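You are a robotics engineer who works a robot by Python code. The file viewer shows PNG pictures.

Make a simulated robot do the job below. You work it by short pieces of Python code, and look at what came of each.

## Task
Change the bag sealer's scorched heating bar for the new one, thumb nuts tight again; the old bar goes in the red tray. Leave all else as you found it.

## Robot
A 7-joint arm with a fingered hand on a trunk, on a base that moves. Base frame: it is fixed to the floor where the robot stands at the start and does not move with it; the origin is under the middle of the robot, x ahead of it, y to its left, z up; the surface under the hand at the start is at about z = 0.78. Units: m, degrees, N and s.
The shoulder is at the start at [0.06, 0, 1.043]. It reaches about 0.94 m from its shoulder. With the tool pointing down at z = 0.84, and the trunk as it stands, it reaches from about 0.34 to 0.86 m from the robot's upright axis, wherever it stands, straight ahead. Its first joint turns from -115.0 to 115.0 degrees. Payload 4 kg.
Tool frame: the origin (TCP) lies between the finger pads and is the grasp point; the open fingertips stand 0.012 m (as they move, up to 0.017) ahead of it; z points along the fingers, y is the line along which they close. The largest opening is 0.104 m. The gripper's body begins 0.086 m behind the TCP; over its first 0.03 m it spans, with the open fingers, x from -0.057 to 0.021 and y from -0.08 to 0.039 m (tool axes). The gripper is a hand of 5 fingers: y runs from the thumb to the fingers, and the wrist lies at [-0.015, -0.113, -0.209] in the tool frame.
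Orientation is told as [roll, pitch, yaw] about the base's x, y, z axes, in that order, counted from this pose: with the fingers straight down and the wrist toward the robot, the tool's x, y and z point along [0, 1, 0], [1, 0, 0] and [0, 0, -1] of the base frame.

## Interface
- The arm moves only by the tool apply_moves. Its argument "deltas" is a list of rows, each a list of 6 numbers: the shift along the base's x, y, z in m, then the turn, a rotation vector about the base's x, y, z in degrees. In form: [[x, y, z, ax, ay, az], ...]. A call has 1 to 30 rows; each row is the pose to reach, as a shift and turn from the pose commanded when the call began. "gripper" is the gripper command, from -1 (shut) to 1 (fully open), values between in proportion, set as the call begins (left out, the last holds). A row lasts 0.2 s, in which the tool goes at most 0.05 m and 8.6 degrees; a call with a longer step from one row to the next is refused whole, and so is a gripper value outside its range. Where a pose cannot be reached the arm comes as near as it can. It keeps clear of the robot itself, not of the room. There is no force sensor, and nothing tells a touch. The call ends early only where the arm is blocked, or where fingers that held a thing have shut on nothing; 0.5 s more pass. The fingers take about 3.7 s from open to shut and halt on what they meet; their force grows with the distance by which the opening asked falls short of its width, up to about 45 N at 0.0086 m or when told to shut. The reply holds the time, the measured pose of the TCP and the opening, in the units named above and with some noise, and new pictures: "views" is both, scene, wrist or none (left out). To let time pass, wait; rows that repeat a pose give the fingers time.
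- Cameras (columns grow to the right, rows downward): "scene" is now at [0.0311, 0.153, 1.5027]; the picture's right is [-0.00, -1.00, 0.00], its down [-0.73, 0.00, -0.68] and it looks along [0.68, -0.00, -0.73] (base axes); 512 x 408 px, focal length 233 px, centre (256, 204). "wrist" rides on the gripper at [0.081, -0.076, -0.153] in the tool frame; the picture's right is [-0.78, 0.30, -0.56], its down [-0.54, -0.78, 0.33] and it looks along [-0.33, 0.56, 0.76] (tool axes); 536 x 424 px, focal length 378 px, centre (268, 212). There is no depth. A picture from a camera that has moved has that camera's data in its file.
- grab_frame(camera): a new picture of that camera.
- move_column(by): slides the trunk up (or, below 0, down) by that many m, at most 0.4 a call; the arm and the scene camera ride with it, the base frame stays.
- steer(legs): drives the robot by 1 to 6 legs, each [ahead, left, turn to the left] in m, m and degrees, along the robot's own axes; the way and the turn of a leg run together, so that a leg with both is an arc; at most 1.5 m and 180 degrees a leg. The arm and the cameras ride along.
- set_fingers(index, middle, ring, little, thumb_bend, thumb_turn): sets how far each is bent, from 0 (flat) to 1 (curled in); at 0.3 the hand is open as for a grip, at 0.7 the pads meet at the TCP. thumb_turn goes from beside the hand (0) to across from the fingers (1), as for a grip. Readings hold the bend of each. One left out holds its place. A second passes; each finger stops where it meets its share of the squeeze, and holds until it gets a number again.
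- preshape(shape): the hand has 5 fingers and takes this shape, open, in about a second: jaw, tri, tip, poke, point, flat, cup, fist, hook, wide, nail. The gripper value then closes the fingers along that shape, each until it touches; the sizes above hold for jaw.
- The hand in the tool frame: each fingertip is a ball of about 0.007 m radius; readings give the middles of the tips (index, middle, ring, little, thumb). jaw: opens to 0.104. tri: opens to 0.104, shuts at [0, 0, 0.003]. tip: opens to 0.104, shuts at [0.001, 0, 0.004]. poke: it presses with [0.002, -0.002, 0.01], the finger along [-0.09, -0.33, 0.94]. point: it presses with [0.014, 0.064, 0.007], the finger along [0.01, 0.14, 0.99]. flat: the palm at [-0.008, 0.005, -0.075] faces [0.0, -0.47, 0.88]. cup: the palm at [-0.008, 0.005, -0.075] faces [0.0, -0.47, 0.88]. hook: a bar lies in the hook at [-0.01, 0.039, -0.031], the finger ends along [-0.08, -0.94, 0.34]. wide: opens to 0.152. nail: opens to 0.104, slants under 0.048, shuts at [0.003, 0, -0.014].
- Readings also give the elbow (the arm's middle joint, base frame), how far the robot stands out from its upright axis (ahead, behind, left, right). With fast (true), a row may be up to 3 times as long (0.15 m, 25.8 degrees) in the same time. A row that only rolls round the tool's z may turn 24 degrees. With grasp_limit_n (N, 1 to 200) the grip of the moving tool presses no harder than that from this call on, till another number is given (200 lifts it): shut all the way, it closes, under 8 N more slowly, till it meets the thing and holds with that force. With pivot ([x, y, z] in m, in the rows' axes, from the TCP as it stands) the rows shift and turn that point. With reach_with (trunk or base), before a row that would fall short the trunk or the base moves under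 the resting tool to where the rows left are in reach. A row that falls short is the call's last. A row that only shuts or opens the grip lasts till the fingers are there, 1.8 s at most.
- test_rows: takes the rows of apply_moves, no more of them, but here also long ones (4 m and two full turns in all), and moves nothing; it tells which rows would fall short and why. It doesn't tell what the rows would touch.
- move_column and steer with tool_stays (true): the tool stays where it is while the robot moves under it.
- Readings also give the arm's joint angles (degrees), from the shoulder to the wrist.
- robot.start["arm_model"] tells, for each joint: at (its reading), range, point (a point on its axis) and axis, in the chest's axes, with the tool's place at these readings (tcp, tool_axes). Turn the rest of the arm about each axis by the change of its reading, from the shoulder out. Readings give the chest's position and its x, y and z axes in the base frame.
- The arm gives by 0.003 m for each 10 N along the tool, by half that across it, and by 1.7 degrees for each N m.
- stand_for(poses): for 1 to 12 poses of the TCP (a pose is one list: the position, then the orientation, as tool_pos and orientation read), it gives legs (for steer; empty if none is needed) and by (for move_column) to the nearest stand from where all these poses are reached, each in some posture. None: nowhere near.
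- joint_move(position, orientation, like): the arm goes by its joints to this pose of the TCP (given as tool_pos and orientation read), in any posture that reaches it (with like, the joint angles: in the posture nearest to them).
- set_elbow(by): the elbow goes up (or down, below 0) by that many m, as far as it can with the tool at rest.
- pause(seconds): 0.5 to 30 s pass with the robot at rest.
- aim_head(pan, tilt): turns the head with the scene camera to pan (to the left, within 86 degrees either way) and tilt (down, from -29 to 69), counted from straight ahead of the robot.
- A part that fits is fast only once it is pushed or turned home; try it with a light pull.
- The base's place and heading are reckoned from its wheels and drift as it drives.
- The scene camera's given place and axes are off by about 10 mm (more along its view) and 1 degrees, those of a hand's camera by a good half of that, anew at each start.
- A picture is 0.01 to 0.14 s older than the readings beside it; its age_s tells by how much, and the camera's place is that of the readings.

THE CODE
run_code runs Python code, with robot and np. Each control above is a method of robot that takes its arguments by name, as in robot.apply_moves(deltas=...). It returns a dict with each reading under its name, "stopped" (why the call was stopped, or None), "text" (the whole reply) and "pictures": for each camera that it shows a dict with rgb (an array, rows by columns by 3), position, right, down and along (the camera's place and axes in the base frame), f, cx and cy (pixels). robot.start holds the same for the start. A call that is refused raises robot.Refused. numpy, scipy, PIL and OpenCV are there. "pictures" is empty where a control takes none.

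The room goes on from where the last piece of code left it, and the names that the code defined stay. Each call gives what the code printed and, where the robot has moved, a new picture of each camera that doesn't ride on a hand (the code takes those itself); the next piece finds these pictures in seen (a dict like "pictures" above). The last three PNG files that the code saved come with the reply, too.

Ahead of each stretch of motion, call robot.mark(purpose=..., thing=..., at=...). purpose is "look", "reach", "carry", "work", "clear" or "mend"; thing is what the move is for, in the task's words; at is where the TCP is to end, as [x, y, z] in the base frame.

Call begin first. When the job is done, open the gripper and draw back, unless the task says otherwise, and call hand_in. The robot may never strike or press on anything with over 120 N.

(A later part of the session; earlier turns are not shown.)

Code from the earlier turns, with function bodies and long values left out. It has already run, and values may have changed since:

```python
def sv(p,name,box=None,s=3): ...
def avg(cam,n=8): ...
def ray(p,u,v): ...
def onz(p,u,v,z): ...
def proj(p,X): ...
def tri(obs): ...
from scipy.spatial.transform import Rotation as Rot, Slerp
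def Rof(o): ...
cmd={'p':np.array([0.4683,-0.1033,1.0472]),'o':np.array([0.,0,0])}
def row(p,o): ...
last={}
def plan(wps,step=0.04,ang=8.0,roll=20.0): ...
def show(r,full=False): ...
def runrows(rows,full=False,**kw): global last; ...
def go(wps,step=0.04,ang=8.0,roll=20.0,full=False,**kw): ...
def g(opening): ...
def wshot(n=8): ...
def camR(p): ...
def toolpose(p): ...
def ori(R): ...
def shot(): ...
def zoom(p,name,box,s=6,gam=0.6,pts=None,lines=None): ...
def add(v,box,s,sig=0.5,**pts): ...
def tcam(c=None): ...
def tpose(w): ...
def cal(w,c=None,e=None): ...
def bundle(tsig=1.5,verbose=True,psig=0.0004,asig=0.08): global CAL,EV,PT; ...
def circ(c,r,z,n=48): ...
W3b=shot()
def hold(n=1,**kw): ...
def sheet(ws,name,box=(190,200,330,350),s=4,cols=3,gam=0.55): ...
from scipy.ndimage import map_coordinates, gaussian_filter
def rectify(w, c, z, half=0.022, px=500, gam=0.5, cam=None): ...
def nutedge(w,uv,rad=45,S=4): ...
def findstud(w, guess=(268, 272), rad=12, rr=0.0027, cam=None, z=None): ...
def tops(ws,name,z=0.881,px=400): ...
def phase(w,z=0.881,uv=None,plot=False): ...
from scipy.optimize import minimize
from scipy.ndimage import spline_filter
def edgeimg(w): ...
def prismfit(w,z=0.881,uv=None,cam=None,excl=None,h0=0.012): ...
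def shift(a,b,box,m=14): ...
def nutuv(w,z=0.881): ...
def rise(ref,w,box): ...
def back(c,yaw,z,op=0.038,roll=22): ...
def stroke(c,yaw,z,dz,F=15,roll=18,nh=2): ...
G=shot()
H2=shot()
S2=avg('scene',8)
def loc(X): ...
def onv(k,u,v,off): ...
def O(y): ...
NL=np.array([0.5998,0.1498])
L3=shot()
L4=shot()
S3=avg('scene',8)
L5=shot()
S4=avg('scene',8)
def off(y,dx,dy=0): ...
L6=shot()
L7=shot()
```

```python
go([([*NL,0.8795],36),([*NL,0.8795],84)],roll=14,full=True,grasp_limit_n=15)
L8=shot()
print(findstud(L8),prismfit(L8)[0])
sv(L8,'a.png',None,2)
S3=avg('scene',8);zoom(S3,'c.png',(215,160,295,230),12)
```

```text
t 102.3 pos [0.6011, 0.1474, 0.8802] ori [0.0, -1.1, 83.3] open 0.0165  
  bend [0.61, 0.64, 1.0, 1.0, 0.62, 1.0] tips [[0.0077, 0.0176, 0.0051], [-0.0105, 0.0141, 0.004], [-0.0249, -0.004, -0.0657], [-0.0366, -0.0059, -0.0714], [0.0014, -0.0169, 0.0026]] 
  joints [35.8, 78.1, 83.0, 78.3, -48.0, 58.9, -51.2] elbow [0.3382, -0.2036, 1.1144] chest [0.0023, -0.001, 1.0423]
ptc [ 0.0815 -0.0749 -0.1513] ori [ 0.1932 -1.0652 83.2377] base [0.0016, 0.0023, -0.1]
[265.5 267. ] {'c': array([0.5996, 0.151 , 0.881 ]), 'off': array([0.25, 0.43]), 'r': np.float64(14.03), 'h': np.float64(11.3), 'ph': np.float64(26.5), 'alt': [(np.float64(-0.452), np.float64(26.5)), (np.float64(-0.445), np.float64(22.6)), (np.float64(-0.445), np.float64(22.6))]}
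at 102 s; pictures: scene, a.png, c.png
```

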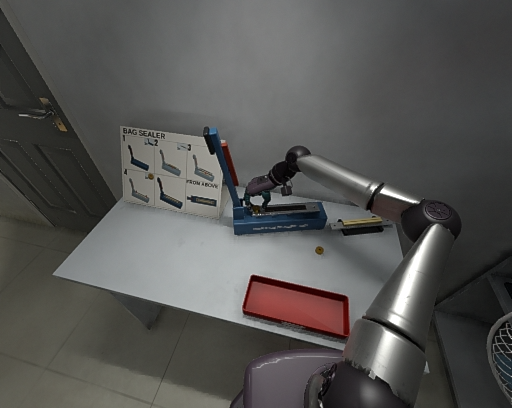

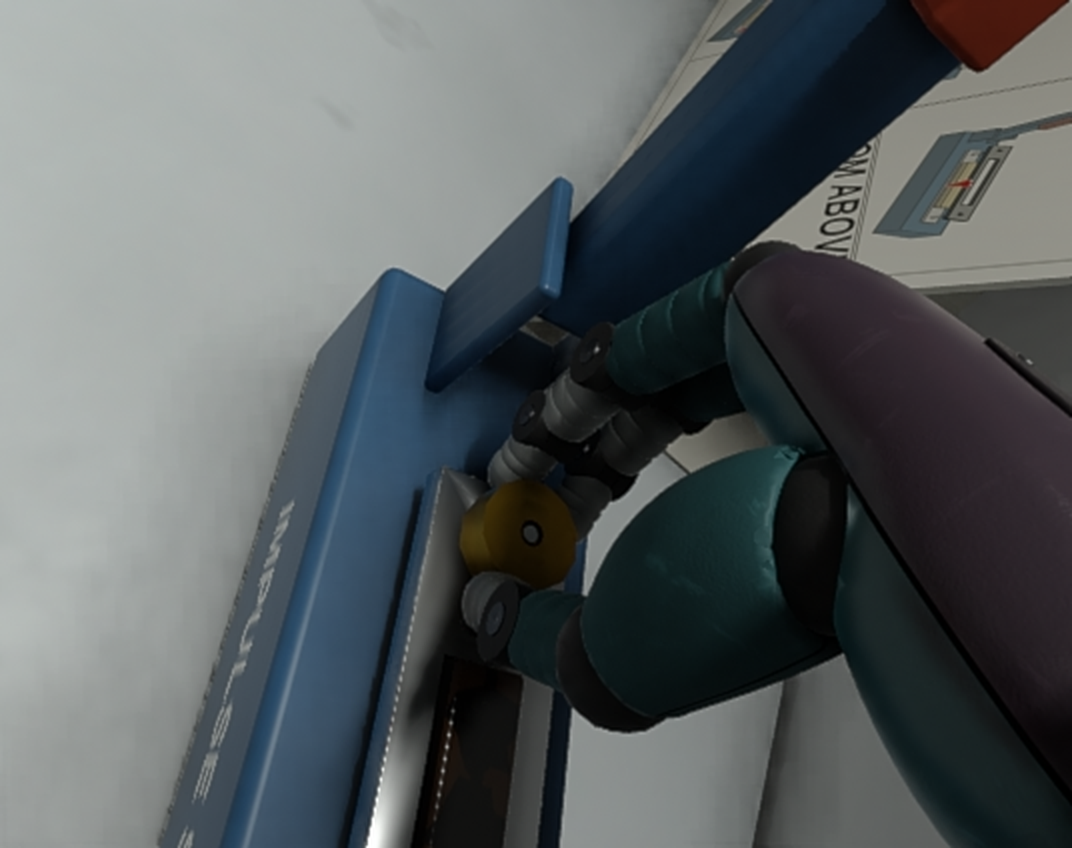

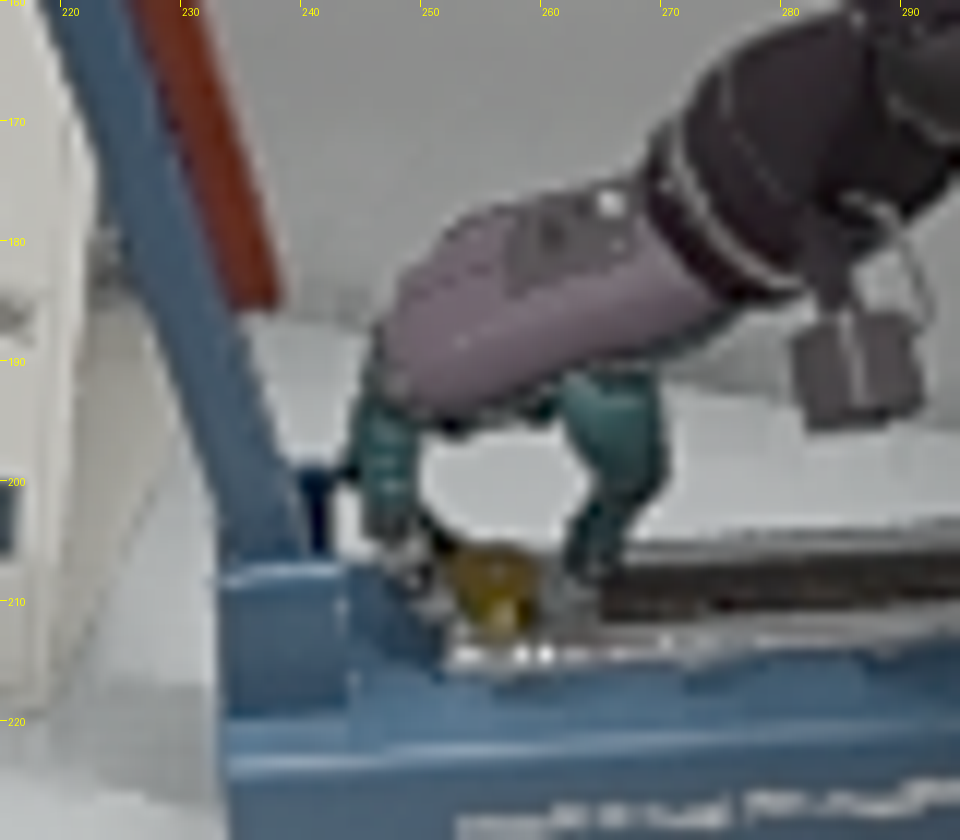

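```python
TI=-7
go([([*NL,0.8803],O(85)),([*NL,0.8803],O(118))],ang=8.4,full=True,grasp_limit_n=12)
L9=shot()
print(findstud(L9),prismfit(L9)[0])
sv(L9,'a.png',None,2);zoom(L9,'b.png',(170,200,330,350),6)
S3=avg('scene',8);zoom(S3,'c.png',(215,130,335,230),9)
```

```text
t 103.9 pos [0.6, 0.1482, 0.8802] ori [-0.1, -6.9, 118.1] open 0.0183  
  bend [0.63, 0.63, 1.0, 1.0, 0.61, 1.0] tips [[0.0089, 0.0161, 0.0037], [-0.0092, 0.0156, 0.0053], [-0.0249, -0.004, -0.0657], [-0.0366, -0.0059, -0.0714], [-0.0008, -0.0171, 0.0019]] 
  joints [25.0, 86.7, 90.2, 56.3, -43.6, 89.0, -86.5] elbow [0.3754, -0.1485, 1.0651] chest [0.0017, -0.0004, 1.0443]
ptc [ 0.0801 -0.0743 -0.1539] ori [ -0.1245  -6.961  118.0229] base [0.0015, 0.0023, -0.1]
[266.5 270.5] {'c': array([0.6   , 0.1528, 0.881 ]), 'off': array([-0.04,  0.5 ]), 'r': np.float64(14.2), 'h': np.float64(11.6), 'ph': np.float64(4.7), 'alt': [(np.float64(-0.532), np.float64(4.7)), (np.float64(-0.53), np.float64(6.5)), (np.float64(-0.53), np.float64(5.3))]}
at 104 s; pictures: scene, a.png, b.png, c.png
```

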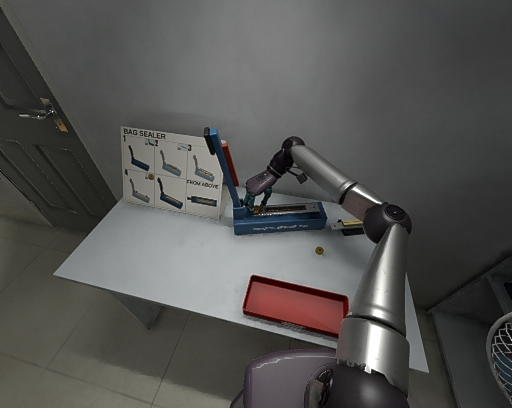

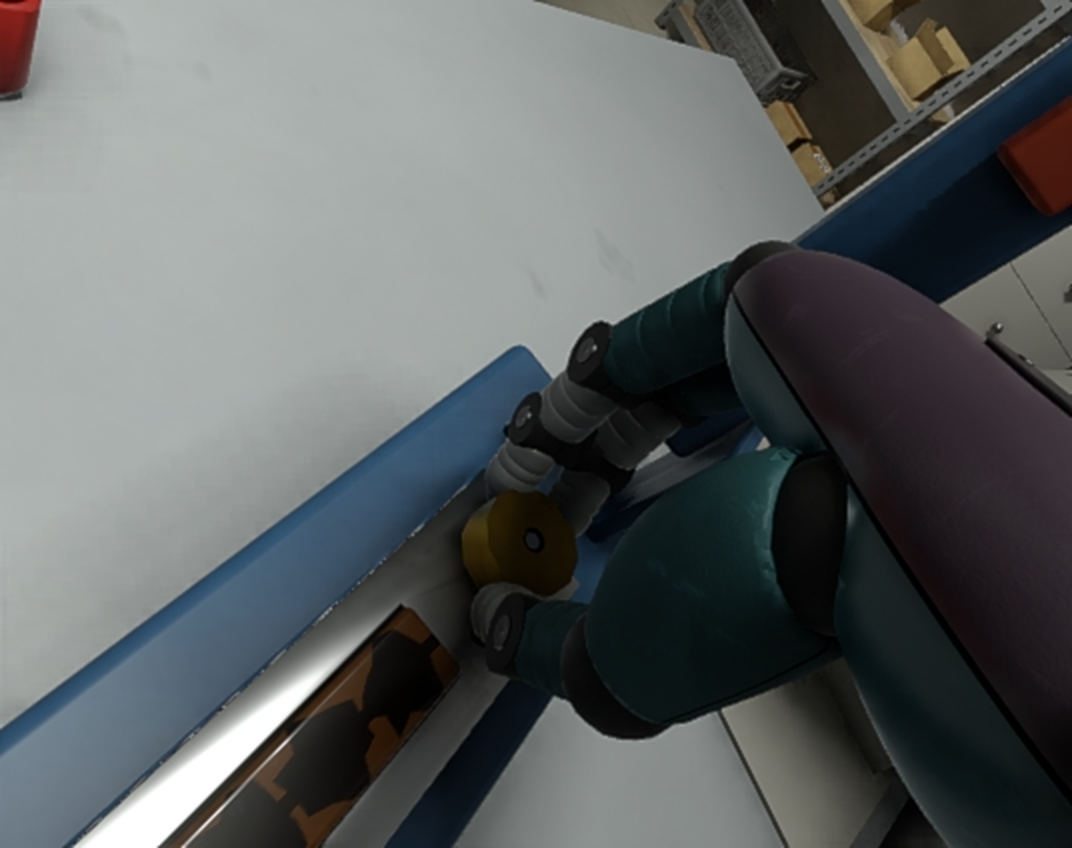

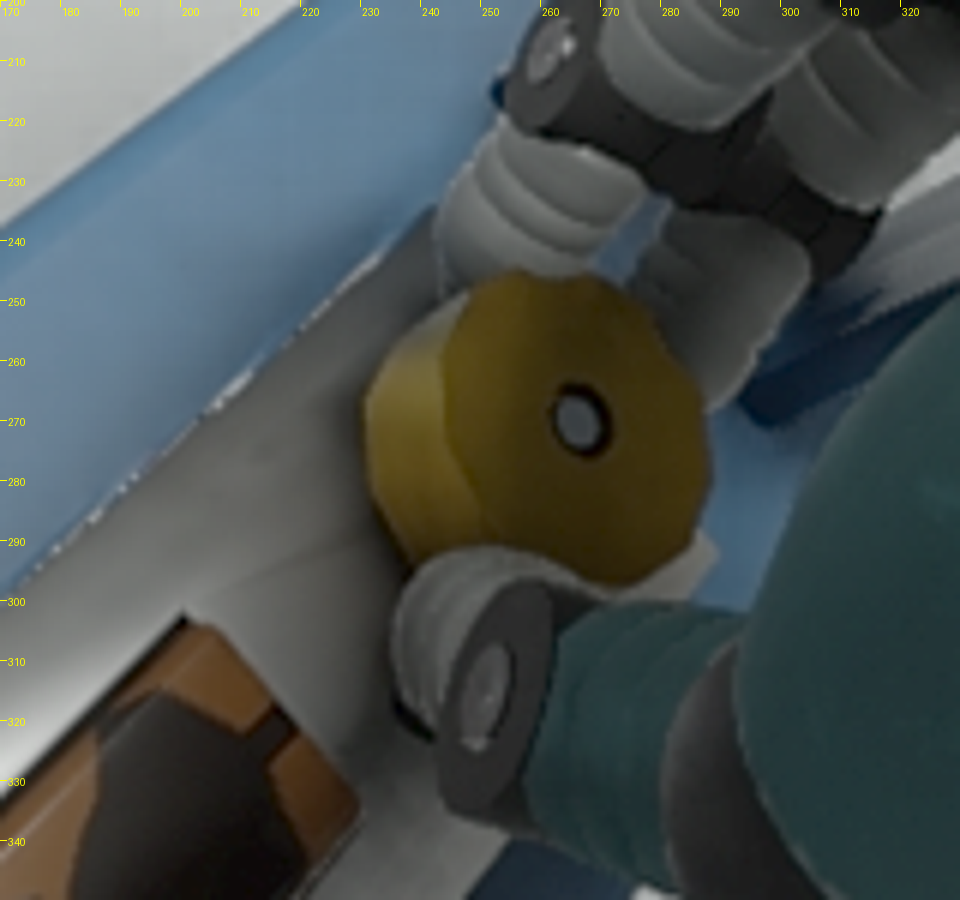

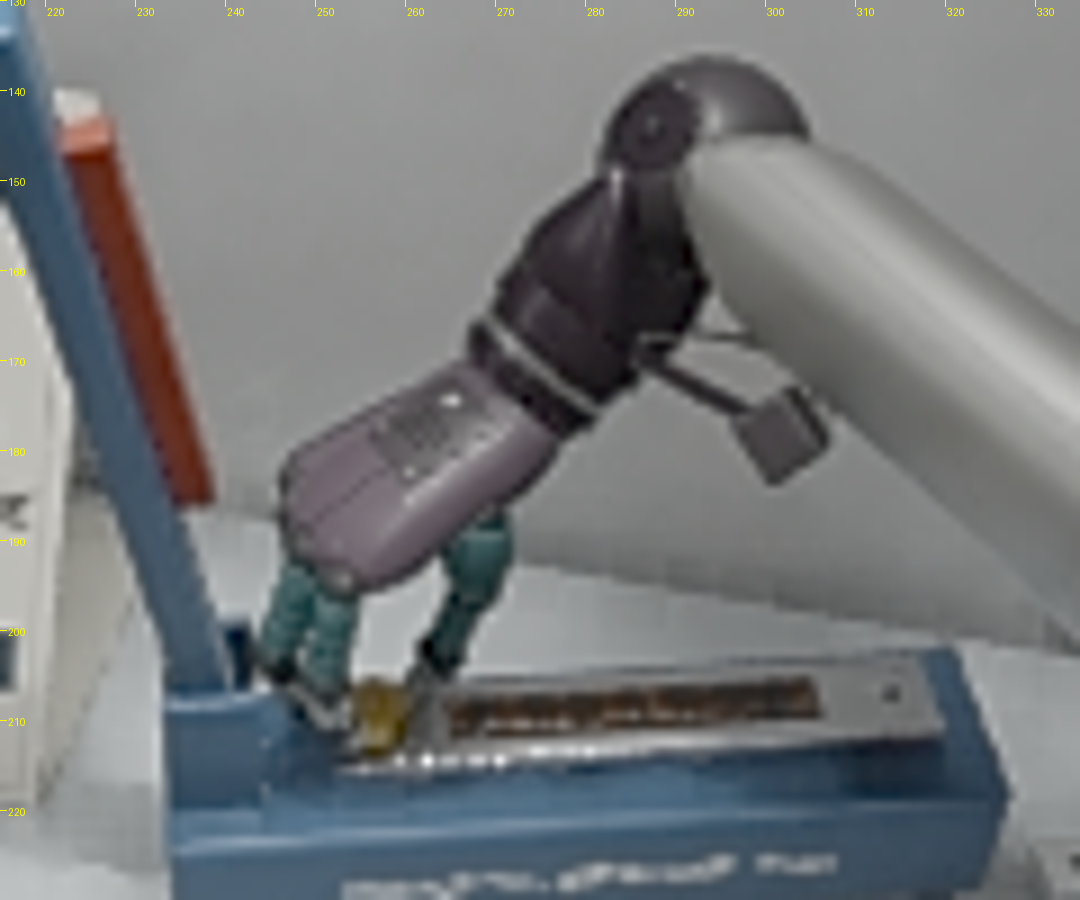

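```python
NL=np.array([0.5999,0.1502])
BOXL=(180,290,232,345)
def backL(z,y1=-14,op=0.034,mid=False):
    y0=cmd['o'][2];s=np.sign(y1-y0)
    aw=NL+[0,-0.0012]
    if s<0: wps=[([*aw,z],O(y0)),([*aw,z],O(y0-3)),([*aw,z],O(84)),([*aw,z],O(60)),([*NL,z],O(y1))]
    else: wps=[([*NL,z],O(y0)),([*NL,z],O(y0+3)),([*aw,z],O(55)),([*aw,z],O(y1))]
    pre=[(cmd['p'].copy(),cmd['o'].copy())]*2
    if mid:
        runrows(pre+plan(wps[:3],ang=8.45),gripper=g(op),full=True); return go(wps[3:],ang=8.45)
    return runrows(pre[:1]+plan(wps[1:],ang=8.45),gripper=g(op))
def strokeL(z,dz,y1=118,F=12):
    y0=cmd['o'][2];s=np.sign(y1-y0)
    return go([([*NL,z],O(y0))]*3+[([*NL,z],O(y1-33*s)),([*NL,z+dz],O(y1))],ang=8.45,gripper=-1,grasp_limit_n=F)
aw=NL+[0,-0.0012]
go([([*aw,0.8806],O(118)),([*aw,0.881],O(118)),([*aw,0.882],O(118)),([*aw,0.8835],O(116)),([*aw,0.8835],O(84))],ang=8.4,gripper=g(0.034),full=True)
S3=avg('scene',8);zoom(S3,'c.png',(215,160,295,230),12)
M0=shot();print(prismfit(M0)[0])
go([([*aw,0.8835],O(60)),([*NL,0.8805],O(-14))],ang=8.4)
M1=shot();print(prismfit(M1)[0])
strokeL(0.8803,0.0003);show(last,True)
M2=shot();print(rise(L9,M2,BOXL))
sheet([M0,M1,M2],'a.png',box=(200,220,310,340),s=4,cols=3,gam=0.5)
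```

```text
t 106.7 pos [0.6058, 0.1484, 0.8858] ori [-0.7, -7.5, 84.9] open 0.0327  
  bend [0.56, 0.57, 0.95, 0.97, 0.57, 1.0] tips [[0.0092, 0.0239, 0.004], [-0.0095, 0.0238, 0.0039], [-0.025, -0.0069, -0.055], [-0.0364, -0.0082, -0.062], [-0.0101, -0.0259, 0.0018]] 
  joints [38.3, 82.3, 86.7, 78.1, -46.6, 58.7, -56.4] elbow [0.3346, -0.2156, 1.0911] chest [0.0041, 0.0003, 1.043]
ptc [ 0.0812 -0.0779 -0.1521] ori [-0.5596 -7.5308 84.8196] base [0.0017, 0.0023, -0.1]
{'c': array([0.6131, 0.1488, 0.881 ]), 'off': array([-0.52,  0.34]), 'r': np.float64(13.83), 'h': np.float64(12.1), 'ph': np.float64(23.4), 'alt': [(np.float64(-0.198), np.float64(23.4)), (np.float64(-0.193), np.float64(1.6)), (np.float64(-0.19), np.float64(9.8))]}
t 109.8 pos [0.6002, 0.149, 0.8809] ori [0.0, -7.2, -14.1] open 0.0344  
ptc [ 0.0833 -0.0764 -0.1519] ori [  0.1761  -7.2822 -14.1536] base [0.0015, 0.0023, -0.1]
{'c': array([0.6008, 0.1492, 0.881 ]), 'off': array([ 0.3 , -0.24]), 'r': np.float64(14.13), 'h': np.float64(10.9), 'ph': np.float64(7.6), 'alt': [(np.float64(-0.485), np.float64(7.6)), (np.float64(-0.485), np.float64(7.6)), (np.float64(-0.441), np.float64(21.7))]}
t 115.0 pos [0.5961, 0.1487, 0.8819] ori [-0.1, -7.4, 118.0] open 0.0164  
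t 115.0 pos [0.5961, 0.1487, 0.8819] ori [-0.1, -7.4, 118.0] open 0.0164  
  bend [0.67, 0.64, 1.0, 1.0, 0.64, 0.96] tips [[0.0084, 0.0116, 0.0026], [-0.0088, 0.015, 0.0046], [-0.0247, -0.0035, -0.0656], [-0.0374, -0.0057, -0.0711], [0.012, -0.0099, 0.0012]] 
  joints [25.3, 87.0, 90.4, 56.6, -43.4, 89.0, -86.3] elbow [0.3765, -0.1512, 1.0625] chest [0.0009, 0.0005, 1.0454]
ptc [ 0.0794 -0.0759 -0.1523] ori [ -0.0171  -7.5194 117.8854] base [0.0015, 0.0022, -0.1]
{'rise': 1.54, 'side': 1.86, 'bg': array([4.25, 8.25]), 'q': 0.857, 'uv': array([272.2813, 275.5438]), 'ph': np.float64(3.5)}
at 115 s; pictures: scene, c.png, a.png
```

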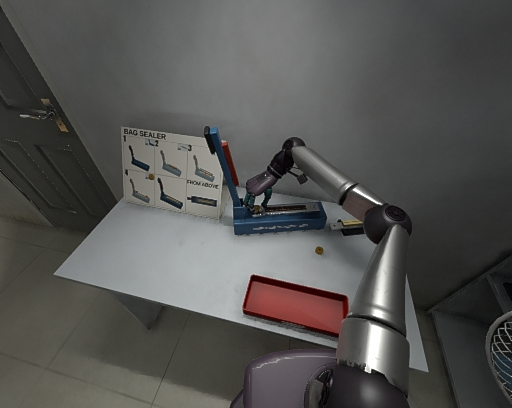

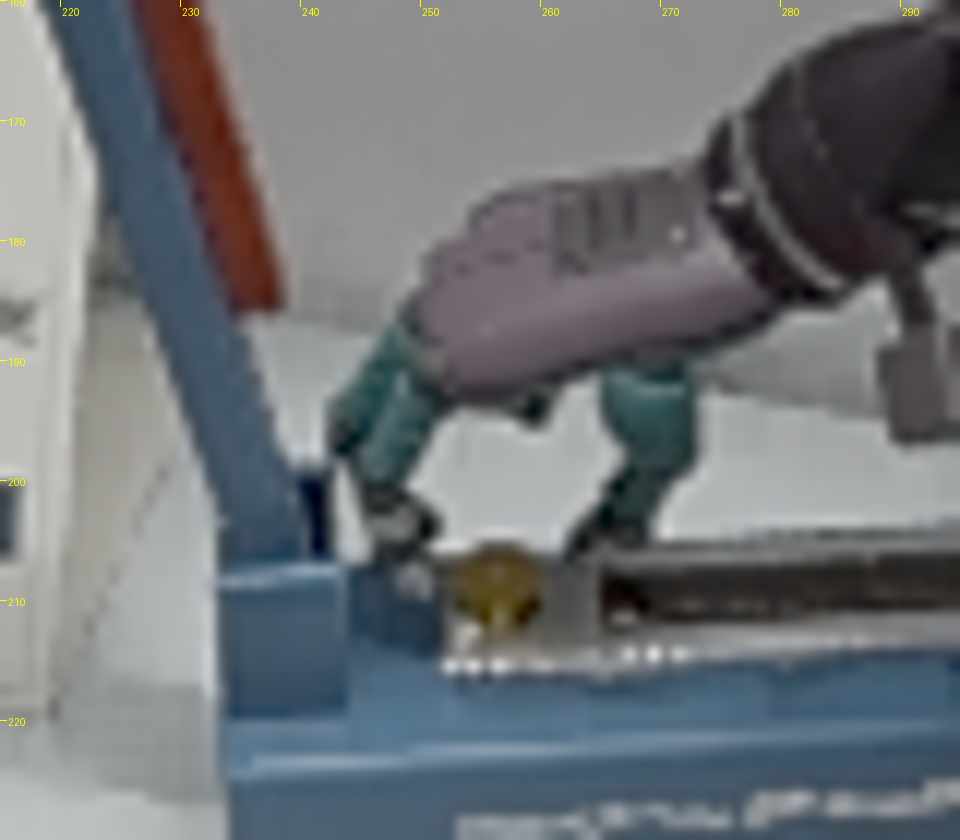

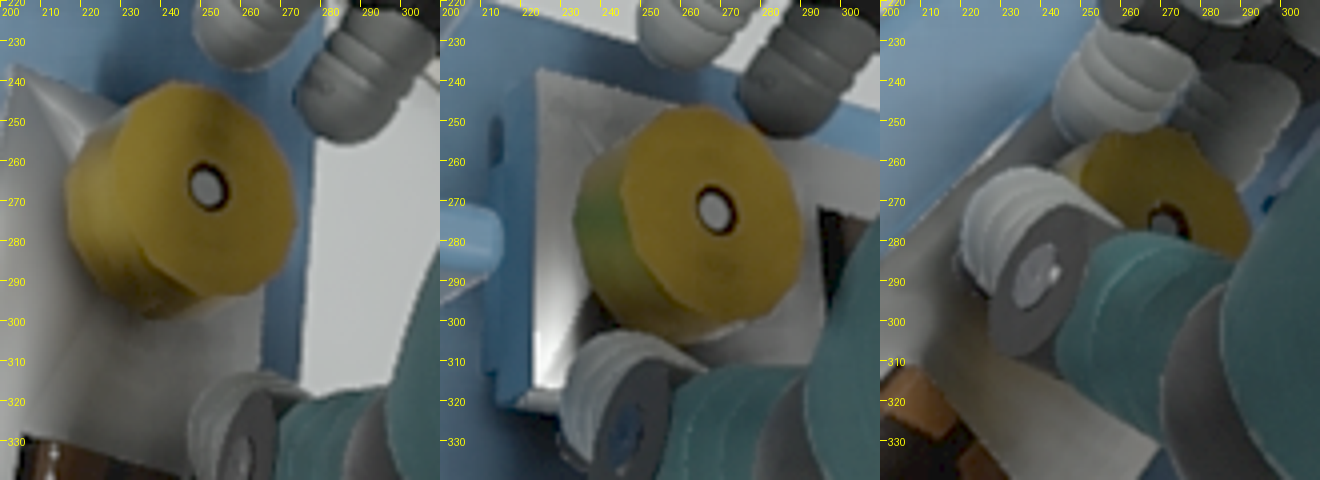

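```python
TI=-4
def backL(zn,y1=-14,op=0.035,zt=0.8885):
    y0=cmd['o'][2]
    wps=[([*aw,zt],O(y0)),([*aw,zt],O(50)),([*NL,zt-0.001],O(20)),([*NL,zn],O(y1))]
    return runrows([(cmd['p'].copy(),cmd['o'].copy())]+plan(wps,ang=8.55),gripper=g(op))
def strokeL(z,dz,y1=118,F=12):
    y0=cmd['o'][2];s=np.sign(y1-y0)
    return go([([*NL,z],O(y0))]+[([*NL,z],O(y1-33*s)),([*NL,z+dz],O(y1))],ang=8.5,gripper=-1,grasp_limit_n=F)
backL(0.882)
M1=shot();print(prismfit(M1)[0])
strokeL(0.882,0.0,y1=84);show(last,True)
M3=shot();S3=avg('scene',8);zoom(S3,'c.png',(215,160,295,230),12)
sheet([M1,M3],'a.png',box=(200,220,310,340),s=5,cols=3,gam=0.5)
```

```text
t 119.7 pos [0.6007, 0.1502, 0.8827] ori [-0.1, -4.0, -13.8] open 0.0354  
ptc [ 0.0808 -0.0764 -0.1532] ori [ -0.1231  -4.0667 -13.9995] base [0.0015, 0.0023, -0.1]
{'c': array([0.601 , 0.1474, 0.881 ]), 'off': array([ 0.33, -0.31]), 'r': np.float64(14.21), 'h': np.float64(11.1), 'ph': np.float64(12.0), 'alt': [(np.float64(-0.523), np.float64(12.0)), (np.float64(-0.523), np.float64(12.0)), (np.float64(-0.52), np.float64(9.2))]}
t 123.7 pos [0.5993, 0.1501, 0.8824] ori [0.0, -4.6, 84.0] open 0.0197  
t 123.7 pos [0.5993, 0.1501, 0.8824] ori [0.0, -4.6, 84.0] open 0.0197  
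  bend [0.64, 0.64, 1.0, 1.0, 0.61, 1.0] tips [[0.0091, 0.0148, 0.0033], [-0.0088, 0.0154, 0.0035], [-0.025, -0.0049, -0.0661], [-0.0368, -0.0048, -0.0699], [0.0011, -0.0185, 0.0028]] 
  joints [37.5, 81.2, 85.9, 78.9, -48.7, 59.0, -52.8] elbow [0.3351, -0.2108, 1.0969] chest [0.0011, -0.0011, 1.0437]
ptc [ 0.0822 -0.0767 -0.1522] ori [ 0.0755 -4.6803 83.9473] base [0.0015, 0.0023, -0.1]
at 124 s; pictures: scene, c.png, a.png
```

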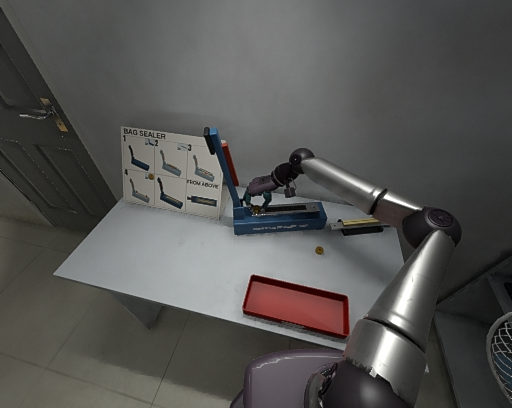

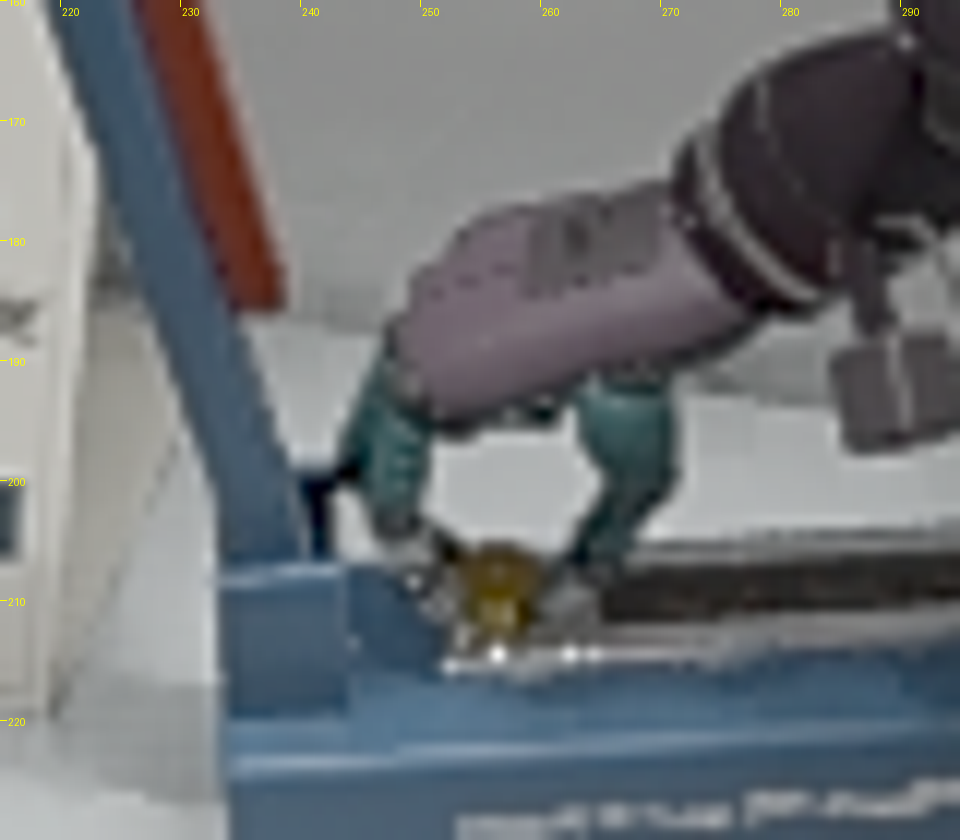

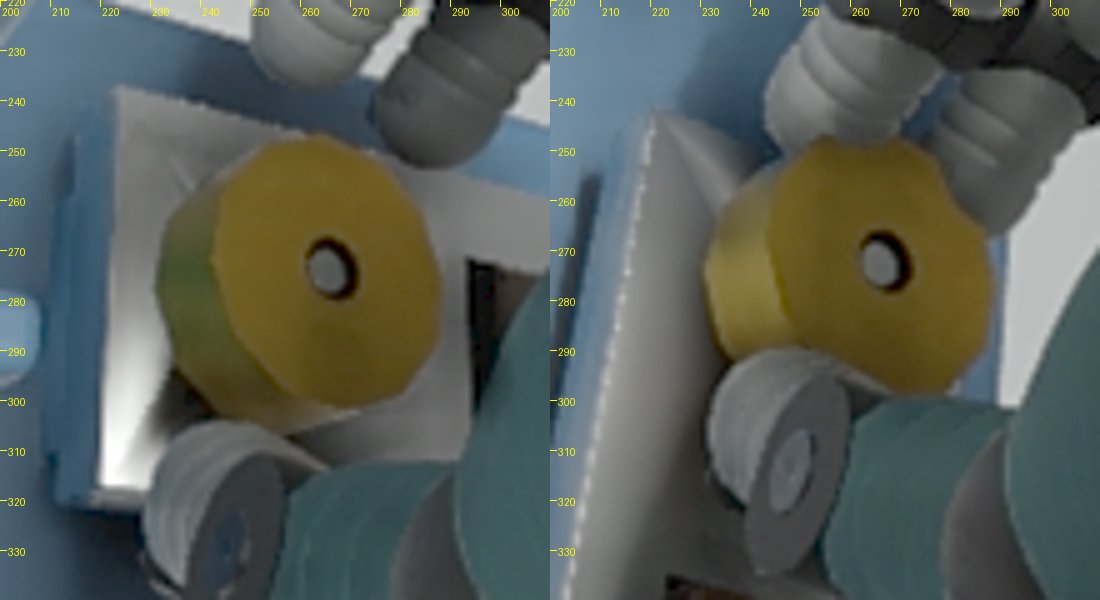

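```python
TI=-5.5
go([([*NL,0.8822],O(88)),([*NL,0.8822],O(118))],ang=8.4)
Mref=shot();m=0;Fs=[Mref]
def ok():
    t=last['fingertips'][4];e=np.array(last['tool_pos'])-cmd['p'];print('   thumb',t,'err',np.round(e*1e3,1))
    return abs(t[0])<0.005 and np.linalg.norm(e[:2])<0.0042
for i in range(3):
    zz=0.8821+0.0003*m
    backL(zz);strokeL(zz,0.0003);m+=1
    F=shot();Fs.append(F);print(m,rise(Mref,F,BOXL))
    if not ok(): break
sheet(Fs,'a.png',box=(200,220,310,340),s=3.5,cols=4,gam=0.5)
```

```text
t 125.2 pos [0.5985, 0.1482, 0.8831] ori [-0.1, -5.8, 118.1] open 0.0183  
ptc [ 0.081  -0.076  -0.1528] ori [ -0.0122  -5.7504 117.9992] base [0.0015, 0.0023, -0.1]
t 130.0 pos [0.5992, 0.1495, 0.883] ori [0.0, -5.5, -14.3] open 0.0357  
t 134.8 pos [0.599, 0.1482, 0.8809] ori [-0.5, -5.9, 117.8] open 0.0198  
ptc [ 0.0802 -0.0762 -0.1536] ori [ -0.4319  -5.8204 117.7178] base [0.0015, 0.0022, -0.1]
1 {'rise': 0.44, 'side': -0.34, 'bg': array([-0.5, -2. ]), 'q': 0.99, 'uv': array([268.1152, 269.5994]), 'ph': np.float64(3.2)}
   thumb [0.001, -0.0181, 0.003] err [-0.9 -2.  -1.5]
t 139.6 pos [0.5992, 0.15, 0.883] ori [0.0, -5.4, -14.2] open 0.0356  
t 144.3 pos [0.5982, 0.1491, 0.8836] ori [-0.2, -5.7, 117.6] open 0.0195  
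ptc [ 0.0811 -0.0763 -0.1527] ori [ -0.2037  -5.721  117.6882] base [0.0015, 0.0022, -0.1]
2 {'rise': 0.94, 'side': 0.61, 'bg': array([-1.25,  0.75]), 'q': 0.988, 'uv': array([267.5099, 271.2111]), 'ph': np.float64(12.0)}
   thumb [0.0005, -0.0192, 0.0028] err [-1.7 -1.1  0.9]
t 149.0 pos [0.598, 0.1514, 0.8814] ori [0.2, -5.4, -14.0] open 0.0346  
t 153.8 pos [0.5984, 0.148, 0.8828] ori [-0.2, -5.7, 117.7] open 0.0185  
ptc [ 0.0799 -0.0768 -0.1525] ori [ -0.1459  -5.7069 117.7334] base [0.0015, 0.0023, -0.1]
3 {'rise': 1.4, 'side': 0.08, 'bg': array([-0.75, -1.25]), 'q': 0.99, 'uv': array([268.7977, 269.4067]), 'ph': np.float64(25.2)}
   thumb [0.0017, -0.019, 0.0028] err [-1.5 -2.2 -0.2]
at 154 s; pictures: scene, a.png
```

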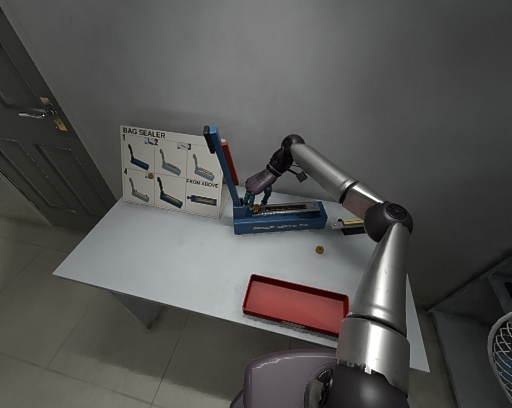

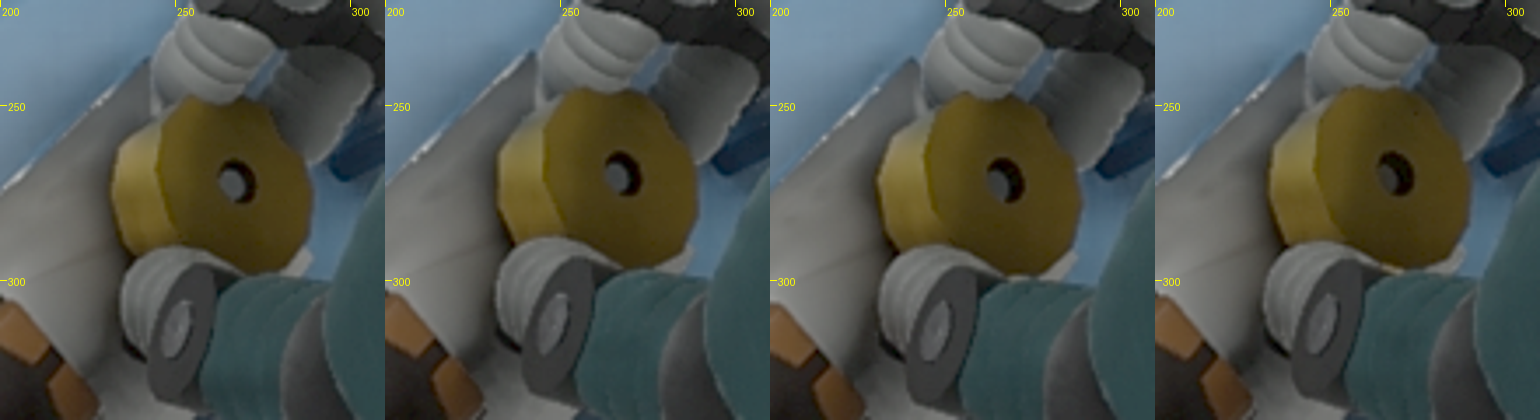

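```python
Fs=[];prev=1.4
for i in range(8):
    zz=0.8827+0.00025*(m-2)
    backL(zz);strokeL(zz,0.0025 if m>=6 else 0.0003,F=14 if m>=6 else 12);m+=1
    F=shot();Fs.append(F);q=rise(Mref,F,BOXL);print(m,q)
    if not ok() or q['rise']>prev+1.2 or q['q']<0.9: break
    prev=q['rise']
sheet(Fs,'a.png',box=(200,220,310,340),s=3.5,cols=4,gam=0.5)
```

```text
t 158.6 pos [0.6004, 0.151, 0.8828] ori [-0.3, -5.5, -14.0] open 0.034  
t 163.4 pos [0.5994, 0.1488, 0.8821] ori [-0.3, -5.8, 117.9] open 0.0176  
ptc [ 0.0816 -0.0762 -0.1538] ori [ -0.1214  -5.7109 117.8126] base [0.0015, 0.0022, -0.1]
4 {'rise': 1.64, 'side': -0.42, 'bg': array([-3.25, -0.75]), 'q': 0.996, 'uv': array([266.801 , 270.2068]), 'ph': np.float64(3.6)}
   thumb [0.001, -0.0174, 0.0029] err [-0.5 -1.4 -1.1]
t 168.3 pos [0.6002, 0.1491, 0.883] ori [-0.3, -5.4, -14.0] open 0.0337  
t 173.1 pos [0.6, 0.1488, 0.8829] ori [-0.3, -6.0, 117.9] open 0.0176  
ptc [ 0.0809 -0.0764 -0.1534] ori [ -0.2108  -6.1237 117.9825] base [0.0015, 0.0023, -0.1]
5 {'rise': 1.79, 'side': -0.78, 'bg': array([-3.25, -2.75]), 'q': 0.994, 'uv': array([267.1488, 268.4065]), 'ph': np.float64(4.7)}
   thumb [0.0003, -0.0174, 0.0034] err [ 0.1 -1.4 -0.6]
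t 177.9 pos [0.5984, 0.1501, 0.883] ori [-0.2, -5.4, -14.1] open 0.0345  
t 182.7 pos [0.5991, 0.1467, 0.8839] ori [-0.1, -5.3, 117.8] open 0.0196  
ptc [ 0.0823 -0.0745 -0.1524] ori [  0.0143  -5.5443 117.7458] base [0.0015, 0.0023, -0.1]
6 {'rise': 1.96, 'side': 0.05, 'bg': array([-0.25, -1.  ]), 'q': 0.995, 'uv': array([269.9485, 269.3609]), 'ph': np.float64(10.8)}
   thumb [0.0006, -0.0173, 0.0038] err [-0.8 -3.5  0.1]
t 187.5 pos [0.5983, 0.1501, 0.8852] ori [0.0, -5.3, -14.2] open 0.0348  
t 192.3 pos [0.5993, 0.1491, 0.8848] ori [-0.2, -5.9, 117.8] open 0.017  
ptc [ 0.0811 -0.0772 -0.1526] ori [ -0.2997  -5.9129 117.7116] base [0.0015, 0.0023, -0.1]
7 {'rise': 2.32, 'side': -0.2, 'bg': array([-3.  ,  0.25]), 'q': 0.995, 'uv': array([267.7428, 270.6166]), 'ph': np.float64(21.4)}
   thumb [0.0012, -0.0173, 0.0025] err [-0.6 -1.1 -1.4]
t 197.1 pos [0.5994, 0.1504, 0.8837] ori [0.2, -5.3, -13.8] open 0.0352  
t 201.8 pos [0.5978, 0.1476, 0.8857] ori [-0.3, -5.7, 117.8] open 0.0163  
ptc [ 0.0793 -0.0759 -0.1538] ori [ -0.24    -5.9539 117.7941] base [0.0015, 0.0023, -0.1]
8 {'rise': 5.05, 'side': -1.69, 'bg': array([-3.75,  0.25]), 'q': 0.991, 'uv': array([270.7865, 270.3717]), 'ph': np.float64(4.5)}
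   thumb [0.0003, -0.018, 0.0034] err [-2.1 -2.6 -0.7]
at 202 s; pictures: scene, a.png
```

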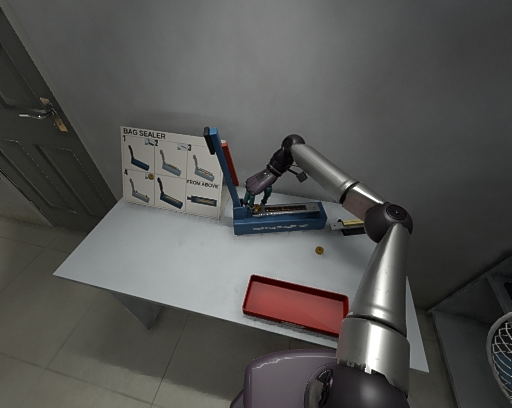

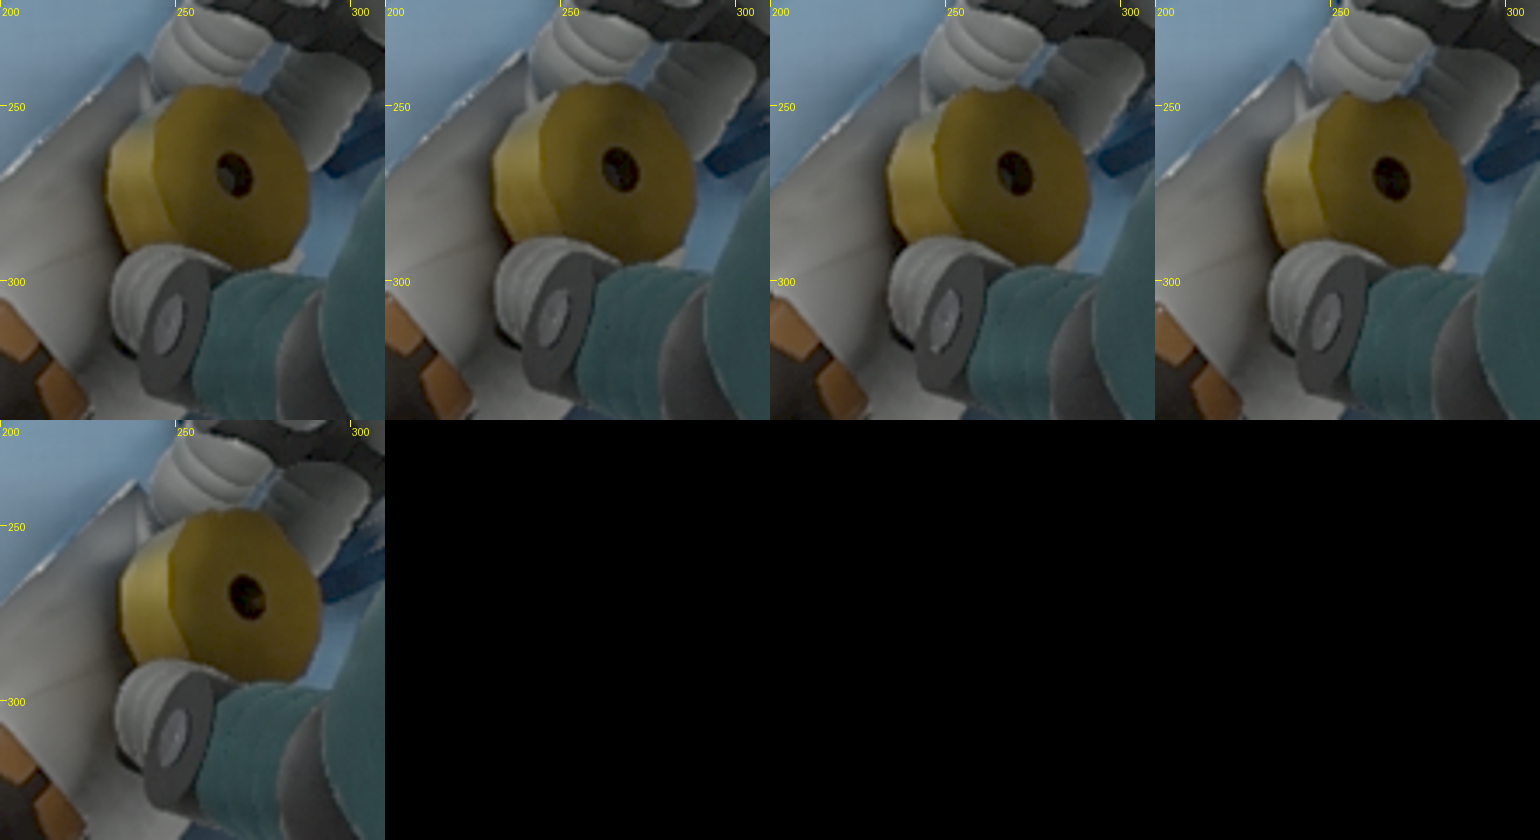

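```python
PL=np.array([0.460,0.137])
robot.mark(purpose='carry',thing='left thumb nut',at=[*PL,0.793])
go([([*NL,0.899],O(118),0.004),([*NL,0.915],O(114),0.016)],full=True)
G2=shot()
zoom(G2,'a.png',(170,200,330,350),6)
```

```text
t 203.3 pos [0.5985, 0.1488, 0.9133] ori [0.0, -5.5, 114.0] open 0.0181  
  bend [0.64, 0.62, 1.0, 1.0, 0.62, 1.0] tips [[0.0093, 0.0142, 0.0034], [-0.0086, 0.017, 0.0035], [-0.0252, -0.0039, -0.0651], [-0.0369, -0.0067, -0.069], [-0.0022, -0.0163, 0.0032]] 
  joints [26.6, 83.4, 91.6, 59.1, -43.2, 87.5, -80.3] elbow [0.372, -0.1557, 1.0833] chest [0.0032, -0.0001, 1.0424]
ptc [ 0.0799 -0.0764 -0.1532] ori [  0.0997  -5.5864 113.7673] base [0.0015, 0.0023, -0.1]
at 203 s; pictures: scene, a.png
```

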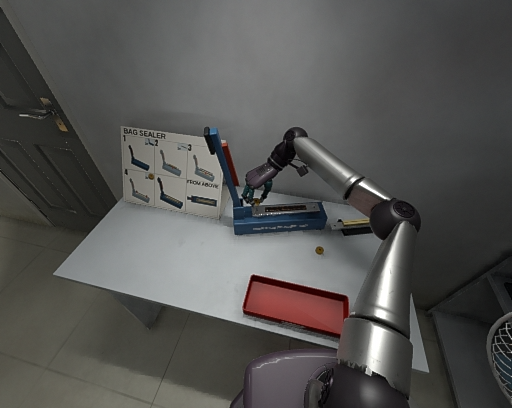

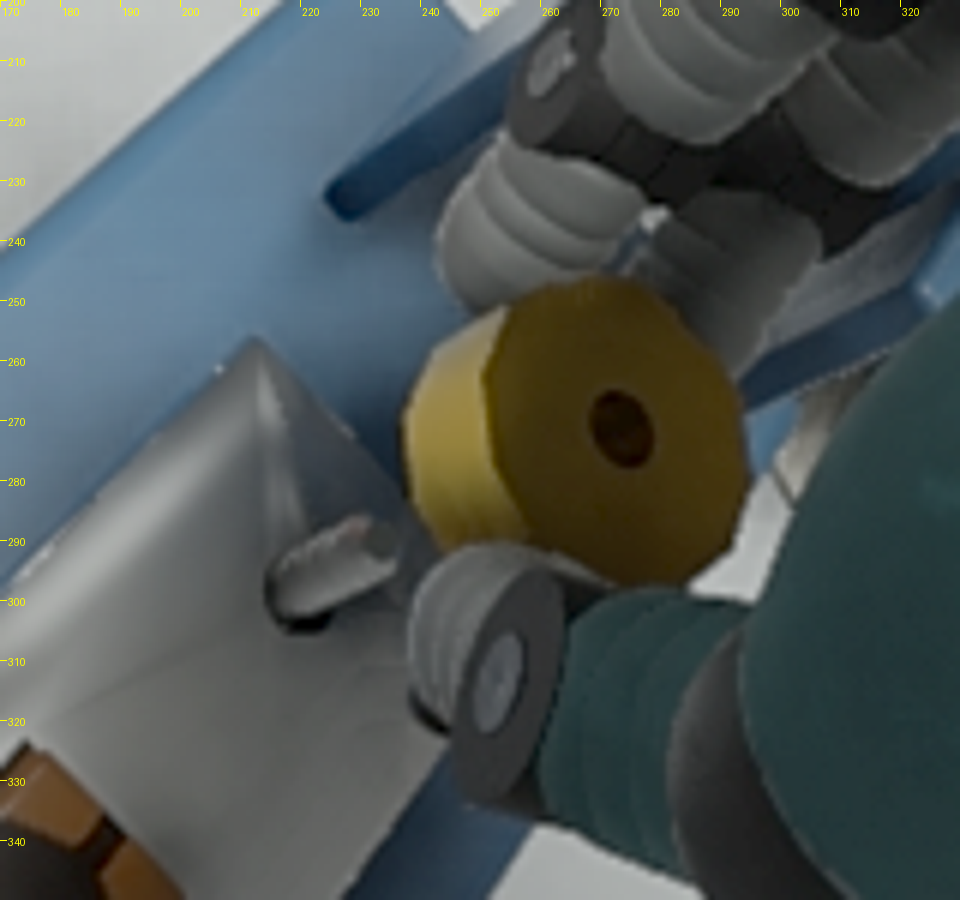

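```python
def nutfit(w,uv,z0=-0.002,r=0.014,h=0.0115,fixz=False,tilt=None,draw=None,verbose=True):
    # nut pose in the tool frame; top centre, axis (pointing down)
    k=tcam();Y=edgeimg(w);a=w['rgb'].astype(float);Cc=spline_filter(gaussian_filter((a[...,0]-a[...,2])/(a.sum(2)+10),.5))
    tt=np.linspace(.08,.92,8)[:,None,None]
    def pose(x):
        c=onz(k,uv[0]+x[0],uv[1]+x[1],z0+(0 if fixz else x[2]*2e-3))
        t=x[3:5]*3 if tilt is None else np.array(tilt,float)
        return c,Rot.from_rotvec([t[0],t[1],0],degrees=True).as_matrix(),t
    def segs(x):
        c,R,_=pose(x);an=np.radians(x[5]*10)+np.arange(13)*np.pi/6;E=np.c_[np.cos(an),np.sin(an),0*an]@R.T
        P=c+r*E;T=proj(k,P);Bm=proj(k,P+h*R[:,2]);Hh=proj(k,c+0.0031*E);mid=(P[1:]+P[:-1])/2
        idx=np.argsort(-((mid-c)*(k['position']-mid)).sum(1))[:4]
        return np.r_[T[:-1],Bm[:-1][idx],Hh[:-1]],np.r_[T[1:],Bm[1:][idx],Hh[1:]]
    wt=np.r_[np.ones(16),np.full(12,.25)]
    def sc(x):
        a,b=segs(x);d=b-a;n=np.c_[d[:,1],-d[:,0]]/np.linalg.norm(d,axis=1)[:,None];q=a+tt*d-.5
        f=lambda I,q: map_coordinates(I,[q[...,1],q[...,0]],order=3,prefilter=False)
        gr=np.abs(f(Y,q+.6*n)-f(Y,q-.6*n))+1.5*np.clip(f(Cc,q-.7*n)-f(Cc,q+.7*n),0,None)
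        okk=f(Cc,q-2*n)>0.12;okk[:,16:]=True
        return -(np.sqrt(gr*okk+.01)*wt).mean()
    out=[]
    for p0 in (0,1,2):
        x0=np.array([0,0,0,0,0,p0],float)
        for it in range(2):
            s=minimize(sc,x0,method='Nelder-Mead',options=dict(initial_simplex=np.r_[[x0],x0+np.eye(6)*.5],xatol=.01,fatol=1e-6));x0=s.x
        out.append((s.fun,s.x))
    out.sort(key=lambda t:t[0]);x=out[0][1];c,R,t=pose(x)
    if draw: a,b=segs(x);zoom(w,draw,(int(uv[0])-50,int(uv[1])-45,int(uv[0])+40,int(uv[1])+45),9,lines=[[p,q] for p,q in zip(a,b)])
    if verbose: print('nut top',np.round(c*1e3,1),'tilt',np.round(t,1),'bottom',np.round((c+0.0125*R[:,2])*1e3,1),'uv',proj(k,c),'score',[round(f,3) for f,_ in out])
    return c,R
nutfit(W3b,(264.7,274.8));nutfit(H2,(268,269.6));nutfit(G,(268.6,269.2));nutfit(L3,(268.3,269.5));nutfit(L5,(269.3,272.7))
c,R=nutfit(G2,(273.8,271.5),draw='a.png')
```

```text
nut top [-0.4 -0.9 -0. ] tilt [-0.5  0.3] bottom [-0.3 -0.8 12.5] uv [264.7196 274.5475] score [np.float64(-0.501), np.float64(-0.501), np.float64(-0.501)]
nut top [ 0.1  0.8 -2.8] tilt [ 0.8 -1.1] bottom [-0.2  0.6  9.7] uv [268.1792 269.8771] score [np.float64(-0.508), np.float64(-0.508), np.float64(-0.508)]
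nut top [-0.5  1.9 -1.8] tilt [ 0.3 -0.7] bottom [-0.6  1.8 10.7] uv [268.5159 268.9137] score [np.float64(-0.503), np.float64(-0.501), np.float64(-0.501)]
nut top [-0.8  1.9 -1.3] tilt [ 3.  -0.3] bottom [-0.9  1.2 11.2] uv [268.4081 269.5428] score [np.float64(-0.473), np.float64(-0.473), np.float64(-0.473)]
nut top [-2.7  1.5  0.3] tilt [-1.4 -0.7] bottom [-2.9  1.8 12.8] uv [269.452 272.725] score [np.float64(-0.49), np.float64(-0.49), np.float64(-0.49)]
nut top [-4.1  2.9 -0.7] tilt [6. 0.] bottom [-4.1  1.6 11.8] uv [273.5198 271.2371] score [np.float64(-0.525), np.float64(-0.525), np.float64(-0.521)]
at 203 s; pictures: a.png
```

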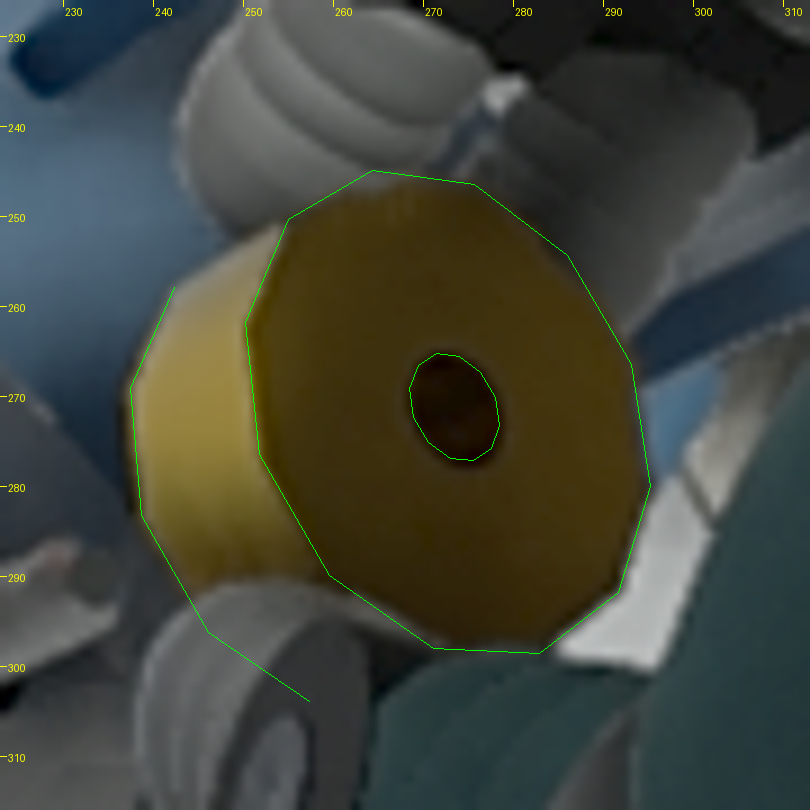

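```python
go([([0.572,0.135,0.925],O(92)),([0.51,0.13,0.92],O(58)),([0.468,0.137,0.865],O(24)),([0.459,0.140,0.808],[0,-3.5,5],0.025),([0.459,0.140,0.7928],[0,-3.5,5],0.005)],ang=8.5,full=True)
H3=shot()
robot.mark(purpose='clear',thing='left thumb nut',at=[0.459,0.140,0.83])
hold(1,gripper=g(0.038))
H4=shot()
c,R=nutfit(H4,(273.5,271.5));t,Rw=tpose(H4);print(t+Rw@c)
c,R=nutfit(H2,(268,269.6));t,Rw=tpose(H2);print(t+Rw@c)
sheet([H3,H4],'a.png',box=(200,220,310,340),s=5,cols=3,gam=0.5);sv(H4,'b.png',None,2)
```

```text
t 207.8 pos [0.4585, 0.1402, 0.7928] ori [-0.1, -3.4, 5.3] open 0.0179  
  bend [0.64, 0.63, 1.0, 1.0, 0.63, 1.0] tips [[0.0071, 0.0157, 0.0038], [-0.0086, 0.017, 0.0035], [-0.0252, -0.0039, -0.0651], [-0.0369, -0.0067, -0.069], [0.0005, -0.0176, 0.003]] 
  joints [-36.6, 35.4, -15.5, 129.3, 13.0, -22.5, 7.8] elbow [0.2231, 0.1223, 1.3298] chest [0.0003, 0.0005, 1.0422]
ptc [ 0.0817 -0.0787 -0.1536] ori [ 0.0122 -3.5092  5.1408] base [0.0015, 0.0023, -0.1]
t 209.4 pos [0.4586, 0.1402, 0.7928] ori [-0.1, -3.4, 5.3] open 0.0405  
ptc [ 0.0817 -0.0786 -0.1536] ori [ 0.0178 -3.4561  5.1425] base [0.0015, 0.0023, -0.1]
nut top [-2.7  1.8 -1.7] tilt [2.9 0.5] bottom [-2.6  1.1 10.8] uv [271.8883 271.3518] score [np.float64(-0.505), np.float64(-0.505), np.float64(-0.503)]
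[0.4578 0.1382 0.7955]
nut top [ 0.1  0.8 -2.8] tilt [ 0.8 -1.1] bottom [-0.2  0.6  9.7] uv [268.1792 269.8771] score [np.float64(-0.508), np.float64(-0.508), np.float64(-0.508)]
[ 0.4802 -0.0719  0.7941]
at 209 s; pictures: scene, a.png, b.png
```

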